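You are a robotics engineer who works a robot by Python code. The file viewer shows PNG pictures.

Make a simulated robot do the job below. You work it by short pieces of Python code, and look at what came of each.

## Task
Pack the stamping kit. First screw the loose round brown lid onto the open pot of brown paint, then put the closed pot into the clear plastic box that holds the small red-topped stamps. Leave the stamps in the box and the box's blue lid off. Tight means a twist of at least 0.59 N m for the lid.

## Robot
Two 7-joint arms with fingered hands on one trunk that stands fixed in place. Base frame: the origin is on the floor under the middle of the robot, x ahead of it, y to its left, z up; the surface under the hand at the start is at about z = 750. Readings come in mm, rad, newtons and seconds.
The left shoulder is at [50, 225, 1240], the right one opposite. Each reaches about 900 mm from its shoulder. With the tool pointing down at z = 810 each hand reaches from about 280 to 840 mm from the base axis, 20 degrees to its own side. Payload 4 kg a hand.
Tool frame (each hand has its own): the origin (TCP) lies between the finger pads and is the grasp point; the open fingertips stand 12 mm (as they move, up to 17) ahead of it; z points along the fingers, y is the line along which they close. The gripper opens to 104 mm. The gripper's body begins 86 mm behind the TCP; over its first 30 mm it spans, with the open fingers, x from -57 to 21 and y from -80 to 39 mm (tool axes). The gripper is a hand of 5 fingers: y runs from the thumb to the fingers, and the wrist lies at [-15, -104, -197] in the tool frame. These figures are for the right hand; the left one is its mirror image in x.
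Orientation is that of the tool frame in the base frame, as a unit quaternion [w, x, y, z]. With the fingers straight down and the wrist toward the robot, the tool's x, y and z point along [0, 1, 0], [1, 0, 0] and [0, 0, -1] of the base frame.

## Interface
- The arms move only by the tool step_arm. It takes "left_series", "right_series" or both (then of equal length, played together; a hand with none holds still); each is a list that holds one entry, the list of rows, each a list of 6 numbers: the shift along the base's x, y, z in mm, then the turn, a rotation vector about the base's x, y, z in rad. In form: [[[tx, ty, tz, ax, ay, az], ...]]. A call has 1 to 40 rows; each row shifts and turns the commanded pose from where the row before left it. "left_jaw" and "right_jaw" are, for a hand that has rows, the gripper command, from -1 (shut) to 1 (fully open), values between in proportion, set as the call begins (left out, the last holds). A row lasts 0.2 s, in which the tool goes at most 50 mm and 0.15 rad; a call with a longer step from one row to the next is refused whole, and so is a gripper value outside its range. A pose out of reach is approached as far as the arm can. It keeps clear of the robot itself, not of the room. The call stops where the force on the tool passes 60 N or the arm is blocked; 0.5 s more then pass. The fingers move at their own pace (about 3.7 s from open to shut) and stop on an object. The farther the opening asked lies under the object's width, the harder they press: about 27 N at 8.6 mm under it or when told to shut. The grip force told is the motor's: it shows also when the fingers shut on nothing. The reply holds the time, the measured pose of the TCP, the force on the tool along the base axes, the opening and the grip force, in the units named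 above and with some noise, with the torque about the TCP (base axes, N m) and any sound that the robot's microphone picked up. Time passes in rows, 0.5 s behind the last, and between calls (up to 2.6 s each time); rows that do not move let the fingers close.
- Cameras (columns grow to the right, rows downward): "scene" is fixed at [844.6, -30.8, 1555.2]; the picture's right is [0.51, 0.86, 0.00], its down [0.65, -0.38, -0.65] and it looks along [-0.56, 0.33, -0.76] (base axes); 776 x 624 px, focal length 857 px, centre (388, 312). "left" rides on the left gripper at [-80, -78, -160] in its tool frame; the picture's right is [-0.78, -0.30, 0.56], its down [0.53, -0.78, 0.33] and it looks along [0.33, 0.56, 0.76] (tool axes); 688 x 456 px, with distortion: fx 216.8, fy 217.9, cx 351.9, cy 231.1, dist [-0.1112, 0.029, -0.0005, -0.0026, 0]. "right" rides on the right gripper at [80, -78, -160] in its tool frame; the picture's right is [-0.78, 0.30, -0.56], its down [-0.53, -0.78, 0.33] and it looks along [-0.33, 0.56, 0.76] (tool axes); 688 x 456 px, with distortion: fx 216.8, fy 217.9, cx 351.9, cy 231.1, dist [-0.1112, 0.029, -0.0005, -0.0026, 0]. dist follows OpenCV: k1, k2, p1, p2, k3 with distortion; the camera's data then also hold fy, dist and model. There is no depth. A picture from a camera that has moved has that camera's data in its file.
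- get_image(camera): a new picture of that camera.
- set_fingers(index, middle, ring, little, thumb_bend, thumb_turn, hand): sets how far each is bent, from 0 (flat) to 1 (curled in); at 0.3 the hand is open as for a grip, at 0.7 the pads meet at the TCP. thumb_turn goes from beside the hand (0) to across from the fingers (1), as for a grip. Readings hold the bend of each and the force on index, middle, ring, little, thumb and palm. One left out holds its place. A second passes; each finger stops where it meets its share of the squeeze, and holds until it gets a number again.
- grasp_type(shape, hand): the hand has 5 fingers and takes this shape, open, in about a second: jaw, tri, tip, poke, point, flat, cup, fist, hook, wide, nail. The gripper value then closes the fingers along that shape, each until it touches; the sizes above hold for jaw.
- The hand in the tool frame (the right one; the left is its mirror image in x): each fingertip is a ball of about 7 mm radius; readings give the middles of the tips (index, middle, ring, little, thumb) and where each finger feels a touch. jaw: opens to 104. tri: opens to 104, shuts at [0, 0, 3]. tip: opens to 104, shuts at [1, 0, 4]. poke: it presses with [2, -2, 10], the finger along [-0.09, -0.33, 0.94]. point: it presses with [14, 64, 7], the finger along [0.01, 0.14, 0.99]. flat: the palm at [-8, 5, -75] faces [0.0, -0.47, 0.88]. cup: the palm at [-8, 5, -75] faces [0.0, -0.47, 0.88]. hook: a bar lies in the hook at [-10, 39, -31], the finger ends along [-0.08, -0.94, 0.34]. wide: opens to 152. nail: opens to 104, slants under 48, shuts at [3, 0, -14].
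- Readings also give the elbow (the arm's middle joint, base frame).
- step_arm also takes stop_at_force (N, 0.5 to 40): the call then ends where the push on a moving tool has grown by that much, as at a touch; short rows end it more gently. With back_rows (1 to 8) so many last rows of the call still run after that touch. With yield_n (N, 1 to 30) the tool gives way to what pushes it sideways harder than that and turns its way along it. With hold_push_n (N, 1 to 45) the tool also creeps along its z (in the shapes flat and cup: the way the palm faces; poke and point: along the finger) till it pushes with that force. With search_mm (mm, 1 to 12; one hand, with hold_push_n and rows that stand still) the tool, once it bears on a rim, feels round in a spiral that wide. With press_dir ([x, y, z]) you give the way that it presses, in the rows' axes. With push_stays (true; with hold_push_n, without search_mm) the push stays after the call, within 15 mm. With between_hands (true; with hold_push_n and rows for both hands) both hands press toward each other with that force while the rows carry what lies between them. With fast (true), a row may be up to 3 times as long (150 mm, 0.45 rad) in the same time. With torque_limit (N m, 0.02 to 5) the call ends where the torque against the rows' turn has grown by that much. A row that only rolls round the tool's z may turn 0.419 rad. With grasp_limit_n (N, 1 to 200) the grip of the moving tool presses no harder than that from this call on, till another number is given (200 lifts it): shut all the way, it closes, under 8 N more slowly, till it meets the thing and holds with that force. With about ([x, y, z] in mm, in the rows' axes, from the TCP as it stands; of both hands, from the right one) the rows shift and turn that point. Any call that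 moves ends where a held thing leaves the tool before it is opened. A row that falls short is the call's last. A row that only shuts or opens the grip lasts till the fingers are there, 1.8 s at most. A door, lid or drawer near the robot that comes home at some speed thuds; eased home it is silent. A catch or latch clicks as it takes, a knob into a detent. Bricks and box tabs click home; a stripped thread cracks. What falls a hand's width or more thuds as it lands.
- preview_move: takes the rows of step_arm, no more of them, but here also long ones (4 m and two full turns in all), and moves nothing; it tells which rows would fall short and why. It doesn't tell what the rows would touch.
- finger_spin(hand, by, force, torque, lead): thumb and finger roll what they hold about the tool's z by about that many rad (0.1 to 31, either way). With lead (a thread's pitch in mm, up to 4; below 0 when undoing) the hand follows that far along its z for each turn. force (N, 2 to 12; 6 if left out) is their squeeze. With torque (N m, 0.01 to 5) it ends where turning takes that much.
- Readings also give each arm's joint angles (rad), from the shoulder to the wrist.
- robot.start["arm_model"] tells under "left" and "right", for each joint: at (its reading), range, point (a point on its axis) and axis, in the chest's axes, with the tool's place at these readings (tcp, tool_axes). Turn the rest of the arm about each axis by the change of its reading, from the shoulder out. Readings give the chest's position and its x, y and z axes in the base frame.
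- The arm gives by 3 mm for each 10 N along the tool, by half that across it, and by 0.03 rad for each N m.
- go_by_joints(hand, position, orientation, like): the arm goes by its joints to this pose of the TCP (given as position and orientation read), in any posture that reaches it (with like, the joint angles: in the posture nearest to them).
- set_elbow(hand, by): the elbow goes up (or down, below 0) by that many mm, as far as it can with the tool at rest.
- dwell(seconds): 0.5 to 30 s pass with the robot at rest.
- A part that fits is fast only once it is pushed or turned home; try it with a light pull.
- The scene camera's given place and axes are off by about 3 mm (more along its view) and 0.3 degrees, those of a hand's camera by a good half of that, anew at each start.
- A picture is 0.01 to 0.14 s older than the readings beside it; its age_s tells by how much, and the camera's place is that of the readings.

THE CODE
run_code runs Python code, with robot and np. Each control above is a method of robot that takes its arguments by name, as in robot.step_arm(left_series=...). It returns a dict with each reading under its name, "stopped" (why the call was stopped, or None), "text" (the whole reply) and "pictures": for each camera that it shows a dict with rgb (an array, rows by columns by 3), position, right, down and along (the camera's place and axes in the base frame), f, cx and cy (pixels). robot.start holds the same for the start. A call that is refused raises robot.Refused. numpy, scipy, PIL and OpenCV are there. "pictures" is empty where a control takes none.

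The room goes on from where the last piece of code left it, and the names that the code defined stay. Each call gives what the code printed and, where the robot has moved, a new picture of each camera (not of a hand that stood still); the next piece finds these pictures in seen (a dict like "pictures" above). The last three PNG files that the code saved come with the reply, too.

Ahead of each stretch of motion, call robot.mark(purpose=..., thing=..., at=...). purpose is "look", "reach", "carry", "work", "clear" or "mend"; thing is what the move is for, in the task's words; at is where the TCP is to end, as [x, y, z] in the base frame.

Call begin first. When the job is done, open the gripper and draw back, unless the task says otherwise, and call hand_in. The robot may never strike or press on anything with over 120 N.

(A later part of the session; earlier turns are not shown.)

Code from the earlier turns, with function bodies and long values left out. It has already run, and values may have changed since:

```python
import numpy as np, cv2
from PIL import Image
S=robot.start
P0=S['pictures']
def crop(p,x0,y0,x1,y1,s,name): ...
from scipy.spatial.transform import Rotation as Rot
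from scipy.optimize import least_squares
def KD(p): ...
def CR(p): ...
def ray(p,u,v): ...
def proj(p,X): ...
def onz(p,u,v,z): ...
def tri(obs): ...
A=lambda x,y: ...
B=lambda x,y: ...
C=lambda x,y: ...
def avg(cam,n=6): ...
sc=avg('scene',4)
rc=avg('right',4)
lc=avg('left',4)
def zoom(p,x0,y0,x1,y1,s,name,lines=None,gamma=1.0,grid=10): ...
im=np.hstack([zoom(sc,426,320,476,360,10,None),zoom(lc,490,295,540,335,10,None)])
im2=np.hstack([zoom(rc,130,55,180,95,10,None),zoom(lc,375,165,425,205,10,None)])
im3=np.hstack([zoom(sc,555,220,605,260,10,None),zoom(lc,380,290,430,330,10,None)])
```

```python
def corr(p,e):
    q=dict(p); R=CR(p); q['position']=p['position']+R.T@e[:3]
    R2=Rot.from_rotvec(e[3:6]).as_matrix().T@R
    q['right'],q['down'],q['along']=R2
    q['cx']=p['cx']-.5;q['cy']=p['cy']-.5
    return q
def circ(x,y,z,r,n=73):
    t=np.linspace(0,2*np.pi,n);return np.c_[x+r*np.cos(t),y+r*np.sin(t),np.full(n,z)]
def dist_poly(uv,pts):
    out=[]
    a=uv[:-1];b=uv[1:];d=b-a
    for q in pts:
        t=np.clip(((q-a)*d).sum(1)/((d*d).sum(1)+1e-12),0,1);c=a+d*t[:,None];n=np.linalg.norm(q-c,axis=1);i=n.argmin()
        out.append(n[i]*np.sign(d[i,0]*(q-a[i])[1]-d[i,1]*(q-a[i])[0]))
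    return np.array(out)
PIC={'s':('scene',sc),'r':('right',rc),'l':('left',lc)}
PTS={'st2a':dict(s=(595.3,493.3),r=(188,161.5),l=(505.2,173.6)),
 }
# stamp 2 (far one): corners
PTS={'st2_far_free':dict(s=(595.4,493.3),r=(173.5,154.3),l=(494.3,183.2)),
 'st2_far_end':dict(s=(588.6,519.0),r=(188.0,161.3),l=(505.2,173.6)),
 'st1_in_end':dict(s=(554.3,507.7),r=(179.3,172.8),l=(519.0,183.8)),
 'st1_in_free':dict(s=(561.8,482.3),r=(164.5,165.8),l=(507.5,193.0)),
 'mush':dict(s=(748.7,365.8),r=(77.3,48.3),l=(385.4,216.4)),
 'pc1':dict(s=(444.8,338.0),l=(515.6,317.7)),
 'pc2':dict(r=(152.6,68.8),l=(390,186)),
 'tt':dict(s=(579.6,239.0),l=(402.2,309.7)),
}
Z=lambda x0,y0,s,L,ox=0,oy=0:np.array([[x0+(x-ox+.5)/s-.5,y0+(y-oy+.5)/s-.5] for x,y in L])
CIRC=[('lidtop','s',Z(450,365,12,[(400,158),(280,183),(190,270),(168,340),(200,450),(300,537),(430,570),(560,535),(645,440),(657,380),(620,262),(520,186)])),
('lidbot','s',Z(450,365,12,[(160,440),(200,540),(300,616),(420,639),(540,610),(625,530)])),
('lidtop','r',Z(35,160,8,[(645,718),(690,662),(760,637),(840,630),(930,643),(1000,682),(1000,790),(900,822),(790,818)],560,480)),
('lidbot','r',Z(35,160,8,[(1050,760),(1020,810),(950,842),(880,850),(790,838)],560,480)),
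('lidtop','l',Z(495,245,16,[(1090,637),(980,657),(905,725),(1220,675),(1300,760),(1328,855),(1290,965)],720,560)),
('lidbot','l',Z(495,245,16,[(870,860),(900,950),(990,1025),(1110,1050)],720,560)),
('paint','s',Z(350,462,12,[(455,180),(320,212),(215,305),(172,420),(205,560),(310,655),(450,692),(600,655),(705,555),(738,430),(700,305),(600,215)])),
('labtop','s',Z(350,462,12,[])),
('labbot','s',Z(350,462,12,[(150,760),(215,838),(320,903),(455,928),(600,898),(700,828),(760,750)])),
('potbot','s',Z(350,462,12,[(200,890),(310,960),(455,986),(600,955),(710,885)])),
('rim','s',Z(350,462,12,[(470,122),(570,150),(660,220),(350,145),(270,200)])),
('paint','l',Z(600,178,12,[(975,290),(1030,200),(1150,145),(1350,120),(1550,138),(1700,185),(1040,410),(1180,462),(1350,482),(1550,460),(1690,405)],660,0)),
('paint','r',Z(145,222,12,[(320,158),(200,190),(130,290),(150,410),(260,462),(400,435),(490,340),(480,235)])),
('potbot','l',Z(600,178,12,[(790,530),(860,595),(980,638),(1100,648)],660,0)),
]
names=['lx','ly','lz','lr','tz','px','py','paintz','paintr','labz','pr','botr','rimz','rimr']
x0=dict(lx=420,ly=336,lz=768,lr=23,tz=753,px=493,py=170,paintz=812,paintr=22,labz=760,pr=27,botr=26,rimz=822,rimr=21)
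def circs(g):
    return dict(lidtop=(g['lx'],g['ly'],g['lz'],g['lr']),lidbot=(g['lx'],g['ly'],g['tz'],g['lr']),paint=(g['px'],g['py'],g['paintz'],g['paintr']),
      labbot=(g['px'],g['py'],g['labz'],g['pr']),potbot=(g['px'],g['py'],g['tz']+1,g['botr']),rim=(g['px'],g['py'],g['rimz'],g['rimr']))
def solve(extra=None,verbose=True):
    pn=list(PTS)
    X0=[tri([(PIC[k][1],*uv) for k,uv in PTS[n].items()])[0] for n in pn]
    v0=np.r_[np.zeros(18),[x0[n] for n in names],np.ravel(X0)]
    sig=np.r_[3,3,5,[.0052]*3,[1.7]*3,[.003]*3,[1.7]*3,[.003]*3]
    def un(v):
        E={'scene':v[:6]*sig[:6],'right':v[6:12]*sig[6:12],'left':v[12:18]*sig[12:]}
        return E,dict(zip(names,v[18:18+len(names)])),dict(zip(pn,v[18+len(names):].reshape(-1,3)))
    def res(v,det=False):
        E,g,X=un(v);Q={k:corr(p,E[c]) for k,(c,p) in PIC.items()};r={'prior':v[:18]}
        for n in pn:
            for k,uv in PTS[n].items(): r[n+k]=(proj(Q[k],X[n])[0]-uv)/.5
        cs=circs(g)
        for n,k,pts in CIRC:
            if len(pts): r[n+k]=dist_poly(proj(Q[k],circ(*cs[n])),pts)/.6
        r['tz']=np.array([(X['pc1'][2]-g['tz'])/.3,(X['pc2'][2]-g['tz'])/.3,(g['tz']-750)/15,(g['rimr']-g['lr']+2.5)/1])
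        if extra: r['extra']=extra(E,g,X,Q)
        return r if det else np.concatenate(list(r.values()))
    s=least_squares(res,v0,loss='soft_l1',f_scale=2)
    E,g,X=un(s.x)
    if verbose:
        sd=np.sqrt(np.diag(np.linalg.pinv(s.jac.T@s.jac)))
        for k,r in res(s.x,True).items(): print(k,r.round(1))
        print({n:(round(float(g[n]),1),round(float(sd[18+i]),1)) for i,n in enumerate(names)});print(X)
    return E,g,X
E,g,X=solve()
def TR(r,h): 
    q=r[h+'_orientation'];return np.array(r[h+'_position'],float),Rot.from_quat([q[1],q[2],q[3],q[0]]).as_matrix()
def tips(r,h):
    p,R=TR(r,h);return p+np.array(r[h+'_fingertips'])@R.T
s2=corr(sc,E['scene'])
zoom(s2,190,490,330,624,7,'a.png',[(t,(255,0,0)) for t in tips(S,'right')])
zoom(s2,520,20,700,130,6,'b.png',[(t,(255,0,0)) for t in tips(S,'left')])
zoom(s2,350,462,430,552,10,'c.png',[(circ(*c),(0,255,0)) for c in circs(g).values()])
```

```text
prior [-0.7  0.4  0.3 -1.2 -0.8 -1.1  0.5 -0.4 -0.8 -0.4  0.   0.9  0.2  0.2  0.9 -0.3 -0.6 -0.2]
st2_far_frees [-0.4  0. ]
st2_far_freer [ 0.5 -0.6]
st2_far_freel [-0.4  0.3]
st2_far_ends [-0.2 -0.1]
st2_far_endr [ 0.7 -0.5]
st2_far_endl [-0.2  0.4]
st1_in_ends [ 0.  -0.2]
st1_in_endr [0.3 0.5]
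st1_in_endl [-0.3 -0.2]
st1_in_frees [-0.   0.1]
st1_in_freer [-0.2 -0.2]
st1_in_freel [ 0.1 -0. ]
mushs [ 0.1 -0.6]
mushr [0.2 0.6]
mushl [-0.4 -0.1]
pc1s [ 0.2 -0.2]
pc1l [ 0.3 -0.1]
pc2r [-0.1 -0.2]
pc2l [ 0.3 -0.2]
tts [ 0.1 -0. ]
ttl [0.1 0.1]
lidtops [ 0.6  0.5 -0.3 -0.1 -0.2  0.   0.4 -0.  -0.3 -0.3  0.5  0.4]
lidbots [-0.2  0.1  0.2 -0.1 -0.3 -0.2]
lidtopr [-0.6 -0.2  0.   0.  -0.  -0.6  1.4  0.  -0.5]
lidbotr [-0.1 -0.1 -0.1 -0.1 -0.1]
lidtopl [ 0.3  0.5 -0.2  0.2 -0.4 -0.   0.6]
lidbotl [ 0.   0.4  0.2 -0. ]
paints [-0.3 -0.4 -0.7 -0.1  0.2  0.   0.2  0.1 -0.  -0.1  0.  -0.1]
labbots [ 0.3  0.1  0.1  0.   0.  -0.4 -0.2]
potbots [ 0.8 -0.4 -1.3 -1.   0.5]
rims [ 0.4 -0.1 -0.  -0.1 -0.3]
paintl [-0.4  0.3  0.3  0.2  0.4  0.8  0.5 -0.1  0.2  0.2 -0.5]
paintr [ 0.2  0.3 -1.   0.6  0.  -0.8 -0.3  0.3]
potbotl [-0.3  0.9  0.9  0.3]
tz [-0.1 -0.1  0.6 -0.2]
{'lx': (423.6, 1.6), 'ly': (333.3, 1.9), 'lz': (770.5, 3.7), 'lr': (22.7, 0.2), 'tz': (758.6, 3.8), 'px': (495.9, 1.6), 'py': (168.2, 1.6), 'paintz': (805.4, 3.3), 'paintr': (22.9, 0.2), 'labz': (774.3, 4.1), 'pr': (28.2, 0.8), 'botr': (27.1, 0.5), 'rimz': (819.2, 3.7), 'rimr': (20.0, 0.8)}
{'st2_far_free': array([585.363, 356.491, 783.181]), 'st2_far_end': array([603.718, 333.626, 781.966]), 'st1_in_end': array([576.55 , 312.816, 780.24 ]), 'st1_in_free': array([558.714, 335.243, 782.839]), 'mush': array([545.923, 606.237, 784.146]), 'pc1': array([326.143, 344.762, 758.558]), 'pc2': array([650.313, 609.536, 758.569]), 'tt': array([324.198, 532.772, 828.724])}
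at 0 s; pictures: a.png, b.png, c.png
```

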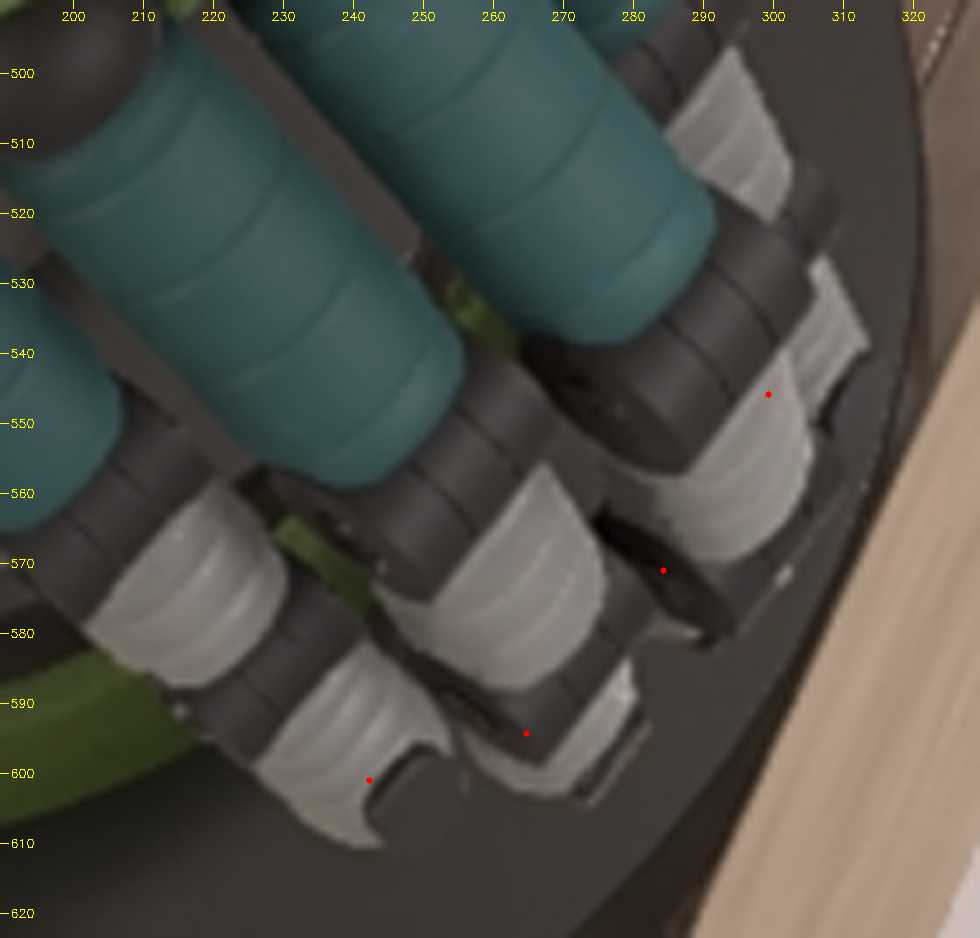

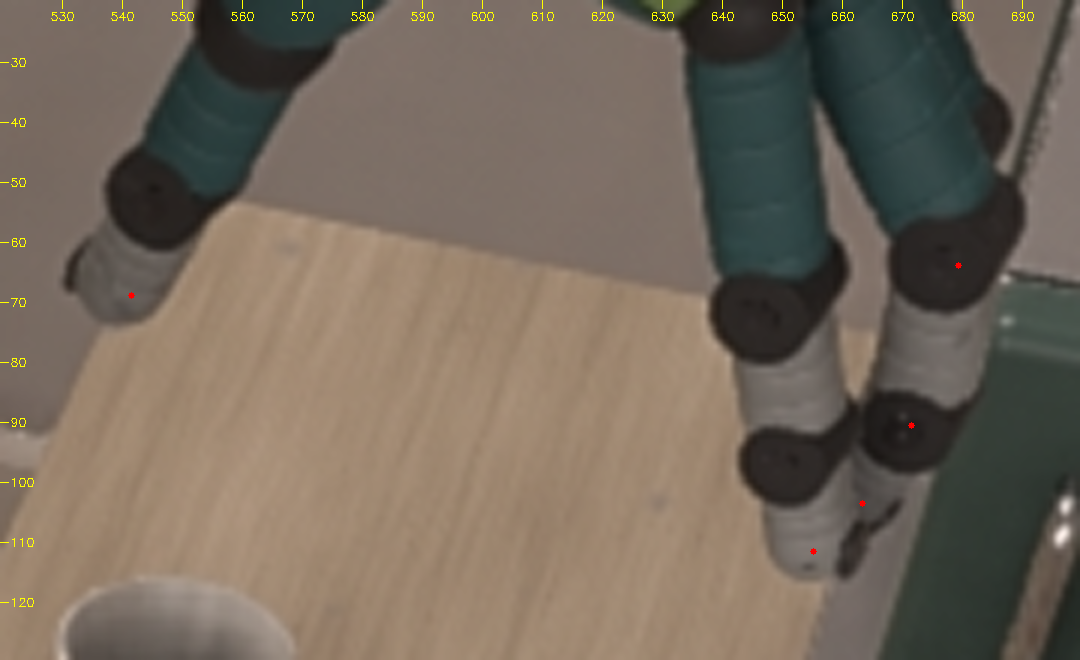

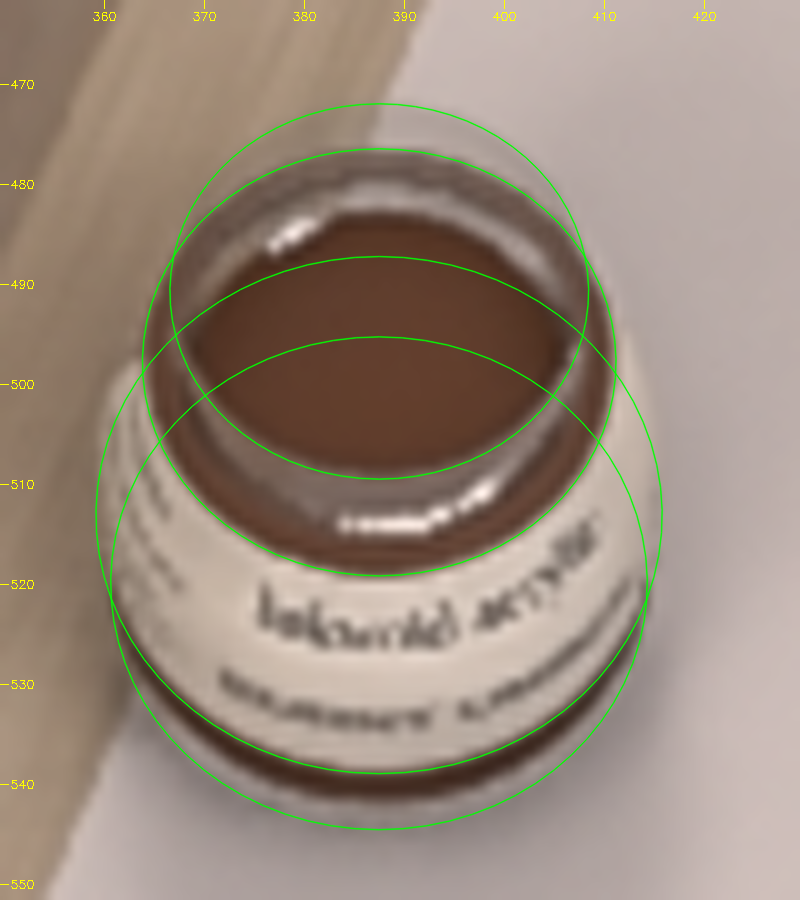

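```python
def extra(E,g,X,Q):
    t=tips(S,'left');t2=tips(S,'right')
    return np.r_[(proj(Q['s'],t[4])[0]-[540,67.3])/1.,(proj(Q['s'],t[0])[0]-[653.8,109.5])/1.,(proj(Q['s'],t2[3])[0]-[242,599])/2.]
E,g,X=solve(extra,False);print({k:round(float(v),1) for k,v in g.items()})
s2,r2,l2=corr(sc,E['scene']),corr(rc,E['right']),corr(lc,E['left'])
def rrect(x,y,z,a,L,W,r):
    P=[]
    for (sx,sy,t0) in [(1,1,0),(-1,1,90),(-1,-1,180),(1,-1,270)]:
        t=np.radians(np.linspace(t0,t0+90,10));P+=list(np.c_[sx*(L/2-r)+r*np.cos(t),sy*(W/2-r)+r*np.sin(t)])
    P=np.array(P+[P[0]]);c,s=np.cos(a),np.sin(a)
    return np.c_[x+c*P[:,0]-s*P[:,1],y+s*P[:,0]+c*P[:,1],np.full(len(P),z)]
bs=np.array([A(*p)[1:] for p in [(905,131),(830,170),(770,340),(715,510),(698,580),(740,660),(860,705),(975,730),(1050,690),(1110,470),(1162,280),(1120,192),(1010,155)]])
br=np.array([B(*p)[1:] for p in [(268,235),(320,180),(400,145),(560,205),(700,272),(733,320),(700,378),(300,280)]])
bl=np.array([C(*p)[1:] for p in [(305,456),(390,490),(438,540),(330,660),(180,769),(110,727),(70,665),(170,555),(255,472)]])
f=lambda v:np.r_[dist_poly(proj(s2,rrect(*v)),bs),dist_poly(proj(r2,rrect(*v)),br),dist_poly(proj(l2,rrect(*v)),bl)]
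s=least_squares(f,[545,360,815,2.25,160,100,25]);BOX=s.x;print(BOX,np.degrees(BOX[3]),s.fun.round(1))
print('edge',[onz(s2,*uv,g['tz']) for uv in [(289,624),(330,542),(556,53)]])
print('snout',tri([(s2,*A(648,840)[1:]),(l2,*C(790,125)[1:])]))
def Rdown(psi):
    p=np.radians(psi);y=np.array([np.cos(p),np.sin(p),0]);z=np.array([0,0,-1.]);return np.c_[np.cross(y,z),y,z]
def Rside(al,th,roll=0):
    a,t=np.radians([al,th]);h=np.array([np.cos(a),np.sin(a),0]);u=np.array([0,0,1.])
    z=h*np.cos(t)-u*np.sin(t);x=h*np.sin(t)+u*np.cos(t);return np.c_[x,np.cross(z,x),z]@Rot.from_rotvec([0,0,np.radians(roll)]).as_matrix()
def row(p0,R0,p1,R1): return list(map(float,np.r_[np.array(p1)-p0,Rot.from_matrix(R1@R0.T).as_rotvec()]))
pl,Rl=TR(S,'left');pr,Rr=TR(S,'right')
pot=np.array([g['px'],g['py']]);lid=np.array([g['lx'],g['ly']])
W=[(pl,Rl),([*lid,860],Rdown(-20)),([*lid,775],Rdown(-20)),([*lid,860],Rdown(-20)),([*pot,860],Rdown(-20)),([*pot,825],Rdown(-20))]+[([*pot,825],Rdown(a)) for a in range(-40,-221,-20)]
r=robot.preview_move(left_series=[[row(*W[i],*W[i+1]) for i in range(len(W)-1)]]);print(r['text'])
for al in (90,110,130,150):
    R=Rside(al,45);P=np.r_[pot,790]
    W=[(pr,Rr),(P-100*R[:,2],R),(P,R)]
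    r=robot.preview_move(right_series=[[row(*W[i],*W[i+1]) for i in range(len(W)-1)]]);print(al,r['text'])
print(r.keys())
```

```text
{'lx': 424.5, 'ly': 333.8, 'lz': 768.6, 'lr': 22.7, 'tz': 756.7, 'px': 496.8, 'py': 168.2, 'paintz': 803.8, 'paintr': 23.0, 'labz': 772.7, 'pr': 28.2, 'botr': 27.0, 'rimz': 817.6, 'rimr': 20.1}
[550.894 350.933 812.786   2.241 166.175  88.779  26.969] 128.39411005030547 [ 0.4 -0.3 -0.3 -0.8 -0.   1.6  0.8 -0.3 -0.6 -0.8  0.5  1.8  0.7 -1.4 -1.1  0.4  1.3  1.6 -1.1 -1.7  0.3 -0.  -0.4 -0.1  1.5  1.7 -0.4 -1.4 -0.5  0.9]
edge [array([542.359,  36.001, 756.66 ]), array([488.994, 106.852, 756.66 ]), array([-87.324, 825.516, 756.66 ])]
snout (array([637.7, 191. , 908.3]), [0.3, 0.3])
every row is in reach
left fingertips at the last pose, as now bent (base frame): [[456.0, 210.0, 821.0], [444.0, 198.0, 820.0], [433.0, 186.0, 824.0], [425.0, 172.0, 843.0], [542.0, 130.0, 822.0]]
90 every row is in reach
right fingertips at the last pose, as now bent (base frame): [[556.0, 175.0, 792.0], [557.0, 163.0, 779.0], [557.0, 149.0, 770.0], [555.0, 125.0, 773.0], [439.0, 170.0, 788.0]]
110 every row is in reach
right fingertips at the last pose, as now bent (base frame): [[550.0, 194.0, 792.0], [555.0, 184.0, 779.0], [560.0, 170.0, 770.0], [566.0, 147.0, 773.0], [442.0, 149.0, 788.0]]
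130 every row is in reach
right fingertips at the last pose, as now bent (base frame): [[538.0, 211.0, 792.0], [546.0, 203.0, 779.0], [555.0, 191.0, 770.0], [569.0, 172.0, 773.0], [451.0, 131.0, 788.0]]
150 every row is in reach
right fingertips at the last pose, as now bent (base frame): [[521.0, 222.0, 792.0], [531.0, 217.0, 779.0], [544.0, 210.0, 770.0], [564.0, 196.0, 773.0], [467.0, 118.0, 788.0]]
dict_keys(['stopped', 'text', 'every row is in reach', 'right fingertips at the last pose, as now bent (base frame)', 'pictures'])
at 0 s; pictures: scene
```

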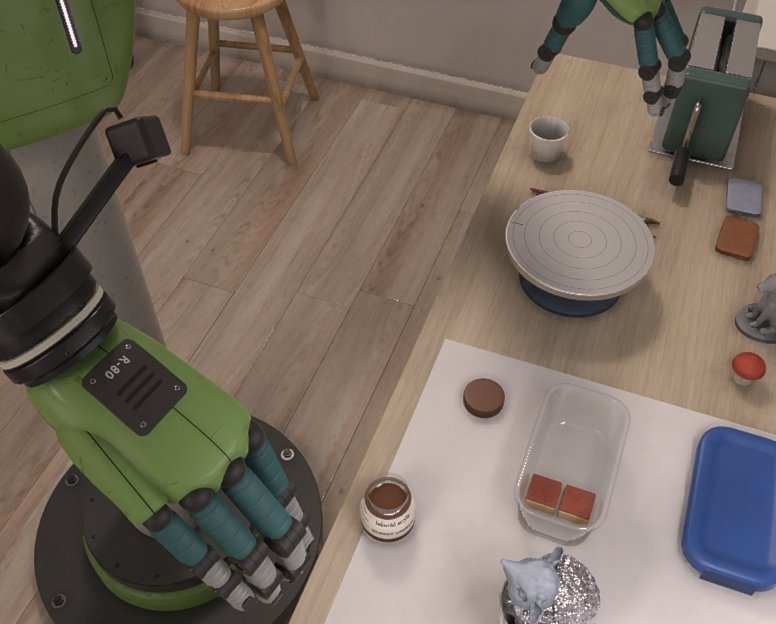

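```python
def ontool(p,uv,r,h,x):
    P,R=TR(r,h);o,d=ray(p,*uv);o=R.T@(o-P);d=R.T@d;return (o+d*(x-o[0])/d[0]).round(1)
for n,uv,x in [('ttip',(540,67.3),0),('tip',(546.5,52.5),-2),('tmcp',(565,25),-5),('itip',(653.8,109.5),-6),('dip',(652,95),-7),('pip',(649,70),-8),('mcp',(643,19),-11)]:
    print(n,ontool(s2,uv,S,'left',x))
for n,uv,x in [('i mcp',(252,435),11),('m mcp',(236,473),-9),('r mcp',(198,502),-28),('l mcp',(158,520),-46),('l pip',(206,563),-45),('r pip',(255,558),-28),('m pip',(287,537),-10),('cam',(138,140),84),('flange',(75,358),-15),('wrist',(0,205),-15)]:
    print(n,ontool(s2,uv,S,'right',x))
AM=S['arm_model'];CH=np.array([0,0,1240.])
def fk(h,q):
    m=AM[h];R=np.eye(3);t=np.zeros(3);pts=[]
    for i in range(7):
        p=np.array(m['point'][i]);pts.append(R@p+t+CH)
        Ri=Rot.from_rotvec(np.array(m['axis'][i])*(q[i]-m['at'][i])).as_matrix()
        t=t+R@(p-Ri@p);R=R@Ri
    return R@np.array(m['tcp'])+t+CH,R@np.array(m['tool_axes']).T,np.array(pts)
def ik(h,P,R,q0):
    rg=np.array(AM[h]['range'])
    def f(q):
        p,r,_=fk(h,q);return np.r_[(p-P),300*Rot.from_matrix(r@R.T).as_rotvec(),1.0*(q-q0)]
    s=least_squares(f,np.clip(q0,rg[:,0]+.03,rg[:,1]-.03),bounds=(rg[:,0]+.02,rg[:,1]-.02));return s.x,np.linalg.norm(s.fun[:6])
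q=np.array(S['left_joint angles'])
for P,a in [([*lid,900],10),([*lid,775],0)]+[([*pot,825],a) for a in range(20,-241,-20)]:
    q,e=ik('left',np.array(P),Rdown(a),q);print(a,q.round(2),round(e,1),fk('left',q)[2][3].round())
for al,th in [(70,45),(90,45),(110,45),(130,45),(150,45),(90,30),(110,30)]:
    q,e=ik('right',np.r_[pot,790],Rside(al,th),np.array(S['right_joint angles']));print(al,th,q.round(2),round(e,1),fk('right',q)[2][[3,5]].round().tolist())
```

```text
ttip [  0.  -58.8   1.7]
tip [ -2.  -54.  -17.1]
tmcp [ -5.  -39.8 -51.7]
itip [-6.  57.5  2.6]
dip [ -7.   52.6 -11.9]
pip [ -8.   44.4 -35.7]
mcp [-11.   29.  -81.9]
i mcp [ 11.   33.  -84.5]
m mcp [ -9.   37.7 -80.4]
r mcp [-28.   27.1 -70.4]
l mcp [-46.   17.  -71.1]
l pip [-45.   41.5 -48.4]
r pip [-28.   58.2 -41.5]
m pip [-10.   65.3 -41.2]
cam [  84.   -83.4 -174.5]
flange [ -15.   -50.6 -120.7]
wrist [ -15.   -54.4 -220.1]
10 [-0.12  0.77  0.    2.28  0.44 -1.43  0.63] 0.0 [ 39. 468. 988.]
0 [-0.24  0.73 -0.12  2.01  0.4  -1.    0.44] 0.0 [  8. 456. 980.]
20 [ 0.16  0.21 -0.41  1.95 -0.19 -1.54  0.76] 0.0 [121. 292. 903.]
0 [ 0.16  0.35 -0.41  1.98  0.09 -1.39  0.51] 0.0 [120. 338. 916.]
-20 [ 0.19  0.48 -0.42  1.95  0.41 -1.26  0.21] 0.0 [128. 379. 935.]
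-40 [ 0.26  0.56 -0.44  1.87  0.74 -1.19 -0.16] 0.0 [144. 405. 954.]
-60 [ 0.34  0.59 -0.46  1.76  1.02 -1.23 -0.57] 0.0 [166. 412. 967.]
-80 [ 0.44  0.57 -0.5   1.63  1.22 -1.36 -0.94] 0.0 [194. 407. 977.]
-100 [ 0.56  0.54 -0.57  1.48  1.34 -1.54 -1.28] 0.0 [226. 395. 989.]
-120 [ 0.67  0.49 -0.65  1.34  1.39 -1.71 -1.58] 0.0 [ 257.  378. 1002.]
-140 [ 0.77  0.43 -0.76  1.23  1.38 -1.86 -1.87] 0.0 [ 285.  359. 1017.]
-160 [ 0.85  0.38 -0.87  1.15  1.35 -1.98 -2.16] 0.0 [ 306.  341. 1031.]
-180 [ 0.98  0.38 -1.15  1.12  1.42 -1.99 -2.42] 0.0 [ 330.  338. 1063.]
-200 [ 1.08  0.37 -1.37  1.15  1.42 -1.99 -2.68] 0.0 [ 346.  332. 1086.]
-220 [ 1.13  0.36 -1.51  1.24  1.34 -1.99 -2.92] 0.0 [ 354.  330. 1100.]
-240 [ 1.46  0.31 -2.07  1.45  1.57 -1.67 -2.98] 24.2 [ 385.  316. 1194.]
70 45 [ 0.25 -0.02 -0.93  1.51 -0.4  -0.86  1.75] 0.0 [[148.0, -201.0, 904.0], [347.0, 63.0, 919.0]]
90 45 [ 0.26 -0.   -0.77  1.48  0.15 -0.7   1.06] 0.0 [[153.0, -210.0, 905.0], [392.0, 18.0, 919.0]]
110 45 [ 0.48  0.11 -0.91  1.35  0.8  -0.66  0.58] 0.0 [[222.0, -247.0, 935.0], [450.0, -9.0, 919.0]]
130 45 [ 0.57  0.01 -0.78  1.09  1.22 -0.91 -0.07] 0.0 [[252.0, -213.0, 953.0], [513.0, -14.0, 919.0]]
150 45 [ 0.75 -0.17 -0.65  0.67  1.32 -1.21 -0.53] 0.0 [[295.0, -155.0, 999.0], [575.0, 3.0, 919.0]]
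90 30 [ 0.18 -0.02 -0.65  1.41  0.55 -0.45  0.74] 0.0 [[128.0, -207.0, 899.0], [392.0, -10.0, 876.0]]
110 30 [ 0.38  0.04 -0.7   1.22  1.24 -0.64  0.13] 0.0 [[193.0, -226.0, 920.0], [460.0, -35.0, 876.0]]
at 0 s; pictures: none, as the robot has not moved
```

```python
tz=g['tz']
print('needle',onz(r2,249,247,tz),onz(r2,281,201,tz),'tool2',onz(r2,289,239,tz),'tool3',onz(r2,321,267,tz))
print('handle',tri([(r2,*B(990,500)[1:]),(l2,*C(742,207)[1:])]),'mug base',onz(r2,*B(880,520)[1:],tz),onz(l2,*C(540,435)[1:],tz))
AL,TH,RO=102,19,-15
Rh=Rside(AL,TH,RO);print(Rh.T@[0,0,1])
GP=np.array([-9.7,0,1.])
Ph=np.r_[pot,tz+22]-Rh@GP;print(Ph)
for n,p in dict(thumb=(0,-33,6),tip=(2,-33,-14),tmcp=(5,-29,-51),mid=(-11,35,8),mpip=(-10,38,-33),mmcp=(-9,35,-80),ring=(-28,31,4),rpip=(-28,33,-34),little=(-43,57,-19),lmcp=(-46,17,-71),edge=(-58,0,-85),edge2=(-50,-35,-110),ipip=(8,64,-49),itip=(6,94,-21),imcp=(11,29,-82),flange=(-15,-50,-125),wrist=(-15,-104,-197),cam=(84,-83,-174)).items():
    w=Ph+Rh@np.array(p,float);print(n,w.round(),'r',round(np.linalg.norm(w[:2]-pot),1),'h',round(w[2]-tz,1),'in from edge',round((w[:2]-[489,107])@[.782,.623]))
from scipy.interpolate import CubicSpline
from scipy.spatial.transform import Slerp
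def ease(n,a=.25):
    t=(np.arange(n)+.5)/n;v=np.minimum(1,np.minimum(t,1-t)/a);v=np.sin(v*np.pi/2);return np.r_[0,np.cumsum(v)/v.sum()]
def bez(Pts,s):
    from math import comb
    Pts=np.array(Pts,float);k=len(Pts)-1;u=np.linspace(0,1,400)
    Cv=sum(comb(k,i)*(u**i*(1-u)**(k-i))[:,None]*Pts[i] for i in range(k+1))
    L=np.r_[0,np.cumsum(np.linalg.norm(np.diff(Cv,axis=0),axis=1))]
    if L[-1]<1e-9: return np.tile(Pts[0],(len(s),1))
    return np.c_[tuple(np.interp(s*L[-1],L,Cv[:,j]) for j in range(3))]
def path(Pts,R0,R1,n,rs=(0,1)):
    s=ease(n);P=bez(Pts,s);u=np.clip((s-rs[0])/(rs[1]-rs[0]),0,1);w=Rot.from_matrix(R1@R0.T).as_rotvec()
    rows=np.c_[np.diff(P,axis=0),np.diff(u)[:,None]*w]
    assert np.linalg.norm(rows[:,:3],axis=1).max()<50 and np.linalg.norm(rows[:,3:],axis=1).max()<.15,(np.linalg.norm(rows[:,:3],axis=1).max(),np.linalg.norm(rows[:,3:],axis=1).max())
    return rows.tolist()
Ppre=Ph-62*Rh[:,2]+[0,0,12];print(Ppre)
PSI=28.6
rr=path([pr,[560,10,930],Ppre],Rr,Rh,16,(0,.92))
Lpre=np.r_[lid,tz+62]
rl=path([pl,[*lid,960],Lpre],Rl,Rdown(PSI),16)
print(robot.preview_move(left_series=[rl],right_series=[rr])['text'])
WL=[(pl,Rl),([*lid,tz+15],Rdown(PSI)),([*lid,tz+100],Rdown(PSI)),([*pot,tz+100],Rdown(PSI)),([*pot,tz+65],Rdown(PSI))]+[([*pot,tz+63],Rdown(a)) for a in range(0,-221,-20)]
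WR=[(pr,Rr),(Ppre,Rh)]+[(Ph,Rh)]*(len(WL)-2)
mk=lambda W:[[row(*W[i],*W[i+1]) for i in range(len(W)-1)]]
print(robot.preview_move(left_series=mk(WL),right_series=mk(WR))['text'])
```

```text
needle [625.826 111.842 756.66 ] [757.154 179.434 756.66 ] tool2 [718.413  83.184 756.66 ] tool3 [750.597 -20.372 756.66 ]
handle (array([683.3, 162.7, 828.6]), [0.9, 0.9]) mug base [653.135 199.461 756.66 ] [646.999 207.707 756.66 ]
[ 0.913  0.245 -0.326]
[493.881 169.776 787.844]
thumb [462. 166. 778.] r 34.7 h 21.2 in from edge 16
tip [465. 148. 786.] r 37.3 h 29.5 in from edge 7
tmcp [475. 116. 802.] r 56.7 h 45.3 in from edge -5
mid [528. 184. 784.] r 35.4 h 27.1 in from edge 79
mpip [539. 147. 799.] r 46.9 h 42.1 in from edge 64
mmcp [545. 103. 814.] r 80.8 h 57.6 in from edge 42
ring [531. 175. 769.] r 34.7 h 11.9 in from edge 75
rpip [540. 141. 781.] r 51.4 h 24.8 in from edge 61
little [564. 157. 769.] r 68.3 h 12.0 in from edge 90
lmcp [538.  97. 773.] r 82.2 h 16.4 in from edge 32
edge [529.  76. 763.] r 97.3 h 5.9 in from edge 12
edge2 [499.  45. 769.] r 122.8 h 12.8 in from edge -31
ipip [560. 145. 827.] r 67.8 h 70.1 in from edge 79
itip [583. 179. 823.] r 87.1 h 66.5 in from edge 118
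imcp [533. 105. 832.] r 73.1 h 75.0 in from edge 33
flange [477.  36. 803.] r 133.5 h 45.9 in from edge -54
wrist [441. -46. 813.] r 221.1 h 56.2 in from edge -133
cam [424.   7. 901.] r 177.1 h 144.2 in from edge -113
[506.069 112.434 820.029]
every row is in reach
left fingertips at the last pose, as now bent (base frame): [[478.0, 356.0, 814.0], [471.0, 372.0, 813.0], [464.0, 387.0, 817.0], [454.0, 399.0, 836.0], [373.0, 306.0, 815.0]]
right fingertips at the last pose, as now bent (base frame): [[558.0, 133.0, 839.0], [564.0, 130.0, 823.0], [570.0, 122.0, 809.0], [577.0, 100.0, 801.0], [451.0, 98.0, 805.0]]
every row is in reach
left fingertips at the last pose, as now bent (base frame): [[456.0, 210.0, 815.0], [444.0, 198.0, 814.0], [433.0, 186.0, 818.0], [425.0, 172.0, 837.0], [542.0, 130.0, 816.0]]
right fingertips at the last pose, as now bent (base frame): [[546.0, 191.0, 806.0], [552.0, 187.0, 791.0], [558.0, 179.0, 776.0], [565.0, 157.0, 768.0], [440.0, 155.0, 772.0]]
at 0 s; pictures: scene
```

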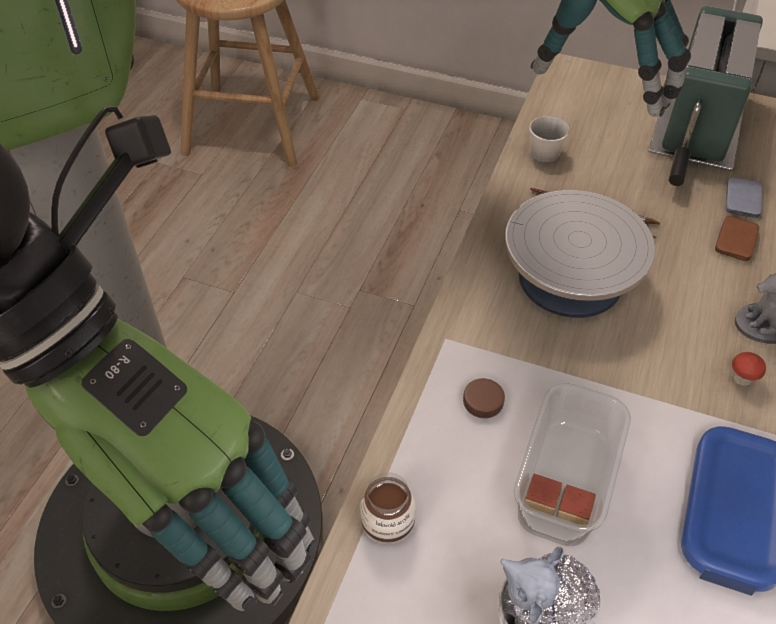

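```python
robot.mark(purpose='reach',thing='loose round brown lid',at=[float(lid[0]),float(lid[1]),float(tz+15)])
r=robot.grasp_type(shape='tri',hand='left');print(r['text'])
```

```text
t: 0.9
left_position: [352.7, 478.6, 1080.6]
left_orientation: [0.001, 0.51, 0.86, 0.0]
left_contact_force: [-0.2, 1.4, -0.4]
left_wrist_torque: [0.04, 0.03, -0.05]
left_width: 101.8
left_gripper_force: 0.0
left_shape: tri
left_bend: [0.31, 0.3, 0.92, 0.92, 0.3, 0.97]
left_finger forces: [0.0, 0.1, 0.1, 0.0, 0.0, 0.1]
left_fingertips: [[-8.4, 57.7, 2.6], [9.5, 58.8, 4.6], [24.7, -8.0, -50.0], [36.2, -8.6, -54.9], [0.7, -58.8, 2.2]]
left_joint angles: [-0.503, 1.091, 0.929, 2.349, 1.0, -1.684, 0.763]
left_elbow: [-8.8, 544.3, 1105.3]
right_position: [583.6, -0.5, 1097.2]
right_orientation: [0.0, 0.511, 0.859, 0.0]
right_contact_force: [0.7, 0.8, -0.2]
right_wrist_torque: [-0.01, -0.03, 0.0]
right_width: 103.7
right_gripper_force: 0.1
right_shape: jaw
right_bend: [0.3, 0.3, 0.3, 0.3, 0.3, 0.97]
right_finger forces: [0.0, 0.0, 0.0, 0.0, 0.0, 0.1]
right_fingertips: [[5.4, 57.6, 3.2], [-11.0, 58.8, 4.1], [-28.8, 59.1, -0.5], [-42.6, 57.3, -18.3], [-0.1, -59.0, 2.4]]
right_joint angles: [1.201, 0.316, -0.916, 1.693, 0.853, -1.578, 0.555]
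right_elbow: [369.1, -320.1, 1131.2]
chest position: [-0.3, 0.7, 1239.0]
chest axes: [[1.0, 0.0, 0.0], [0.0, 1.0, 0.0], [0.0, 0.0, 1.0]]
at 1 s; pictures: scene
```

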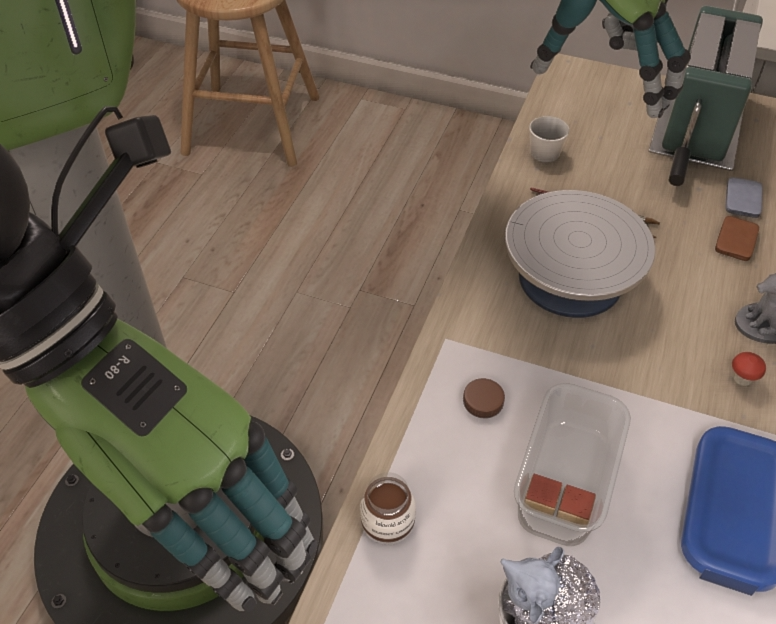

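```python
def show(r,hs=('left','right')):
    print('stopped',r['stopped'])
    for l in r['text'].split('\n'):
        if l.startswith('chest'): continue
        if (l.startswith('left_') and 'left' not in hs) or (l.startswith('right_') and 'right' not in hs): continue
        print(l)
Lpre=np.r_[lid,tz+50]
rl=path([pl,[*lid,980],Lpre],Rl,Rdown(PSI),16)
robot.mark(purpose='reach',thing='brown lid (left hand) and pot of brown paint (right hand)',at=Lpre.tolist())
r=robot.step_arm(left_series=[rl],right_series=[rr],left_jaw=0.18,right_jaw=0.62);show(r);r1=r
```

```text
stopped None
t: 5.0
left_position: [423.7, 334.6, 804.5]
left_orientation: [0.001, 0.51, 0.86, 0.0]
left_contact_force: [-0.3, -0.9, 0.6]
left_wrist_torque: [0.0, 0.02, 0.01]
left_width: 60.8
left_gripper_force: 0.1
left_shape: tri
left_bend: [0.47, 0.46, 0.95, 0.96, 0.47, 1.0]
left_finger forces: [0.0, 0.0, 0.1, 0.0, 0.1, 0.1]
left_fingertips: [[-9.3, 37.7, 4.5], [9.0, 37.7, 4.2], [24.8, -6.9, -54.9], [36.7, -8.6, -61.6], [0.3, -38.2, 2.6]]
left_joint angles: [-0.031, 0.911, -0.452, 2.108, 0.161, -1.339, 1.262]
left_elbow: [59.7, 495.2, 1018.1]
right_position: [506.8, 112.8, 819.4]
right_orientation: [-0.398, 0.425, 0.696, 0.421]
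right_contact_force: [-0.7, -0.8, 0.3]
right_wrist_torque: [0.0, 0.0, 0.03]
right_width: 84.1
right_gripper_force: 0.0
right_shape: jaw
right_bend: [0.37, 0.38, 0.37, 0.41, 0.38, 0.98]
right_finger forces: [0.0, 0.1, 0.0, 0.1, 0.1, 0.0]
right_fingertips: [[5.7, 49.3, 3.5], [-11.7, 49.3, 3.8], [-26.4, 50.3, 1.0], [-41.4, 45.1, -14.4], [1.0, -50.3, 3.5]]
right_joint angles: [0.281, 0.101, -0.552, 1.236, 1.798, -0.668, -0.49]
right_elbow: [162.2, -251.1, 908.7]
left joints allow a turn about the tool's z of: [4.189, -0.873]
right joints allow a turn about the tool's z of: [0.175, -1.047]
at 5 s; pictures: scene, right, left
```

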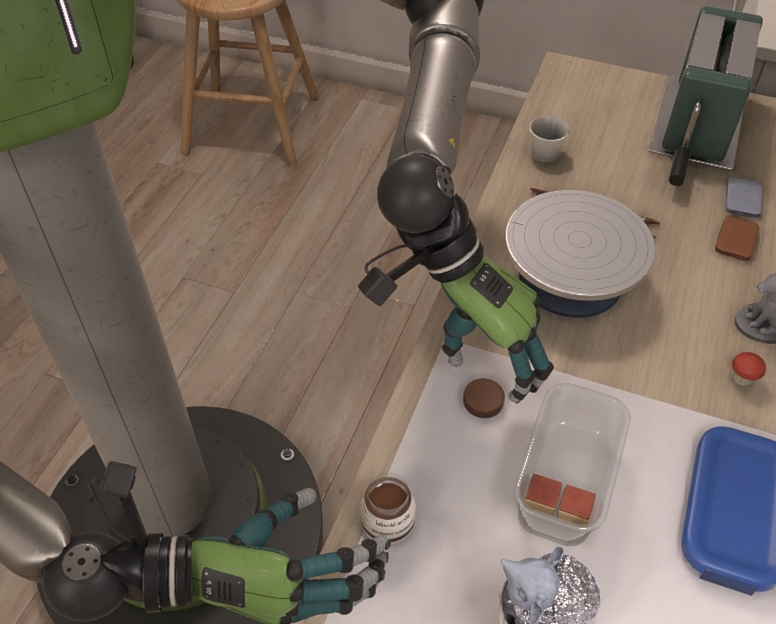

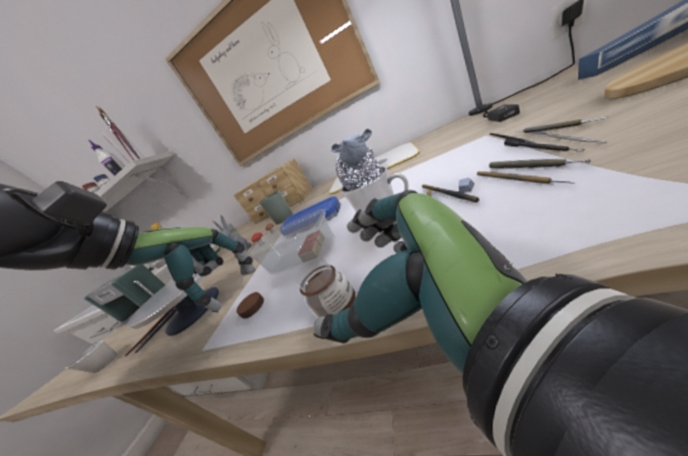

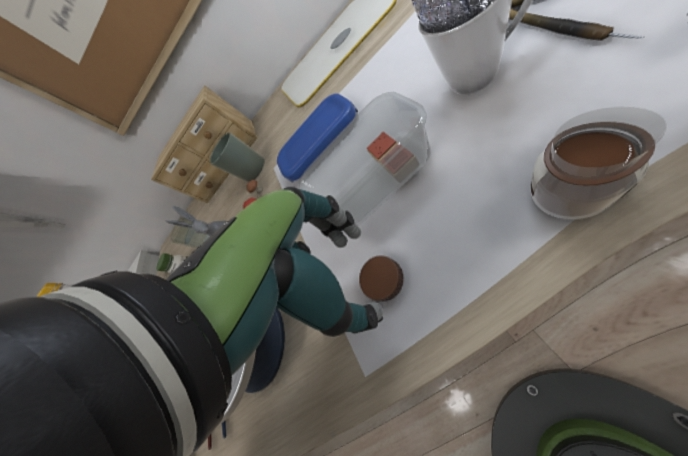

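```python
sc1=avg('scene',3);rc1=avg('right',4);lc1=avg('left',4)
print(rc1['position'],seen['right']['position'],lc1['position'],seen['left']['position'])
def pose_from_cam(p,h):
    p0=P0[h];P,R=TR(S,h);Rc=CR(p0)@R;tc=R.T@(p0['position']-P)
    Rn=CR(p).T@Rc;U,_,V=np.linalg.svd(Rn);Rn=U@V;return p['position']-Rn@tc,Rn
print(pose_from_cam(lc1,'left'),pose_from_cam(rc1,'right'))
im=np.hstack([zoom(rc1,292,256,362,326,12,None),zoom(rc1,230,285,270,325,21,None)]);Image.fromarray(im).save('a.png')
zoom(lc1,520,95,675,230,8,'b.png')
im=np.hstack([zoom(lc1,348,248,418,338,10,None),np.vstack([zoom(lc1,345,350,390,395,10,None),zoom(rc1,185,325,230,370,10,None)])]);Image.fromarray(im).save('c.png')
```

```text
scene None
right None
left None
[440.4 -37.1 926.3] [440.4 -37.1 926.3] [395.1 226.5 965.5] [395.1 226.5 965.5]
(array([425.634, 335.05 , 805.132]), array([[-0.481,  0.877,  0.005],
       [ 0.877,  0.481,  0.   ],
       [-0.002,  0.004, -1.   ]])) (array([505.671, 112.151, 821.255]), array([[-0.323,  0.926, -0.195],
       [ 0.255,  0.284,  0.924],
       [ 0.911,  0.249, -0.328]]))
at 5 s; pictures: a.png, b.png, c.png
```

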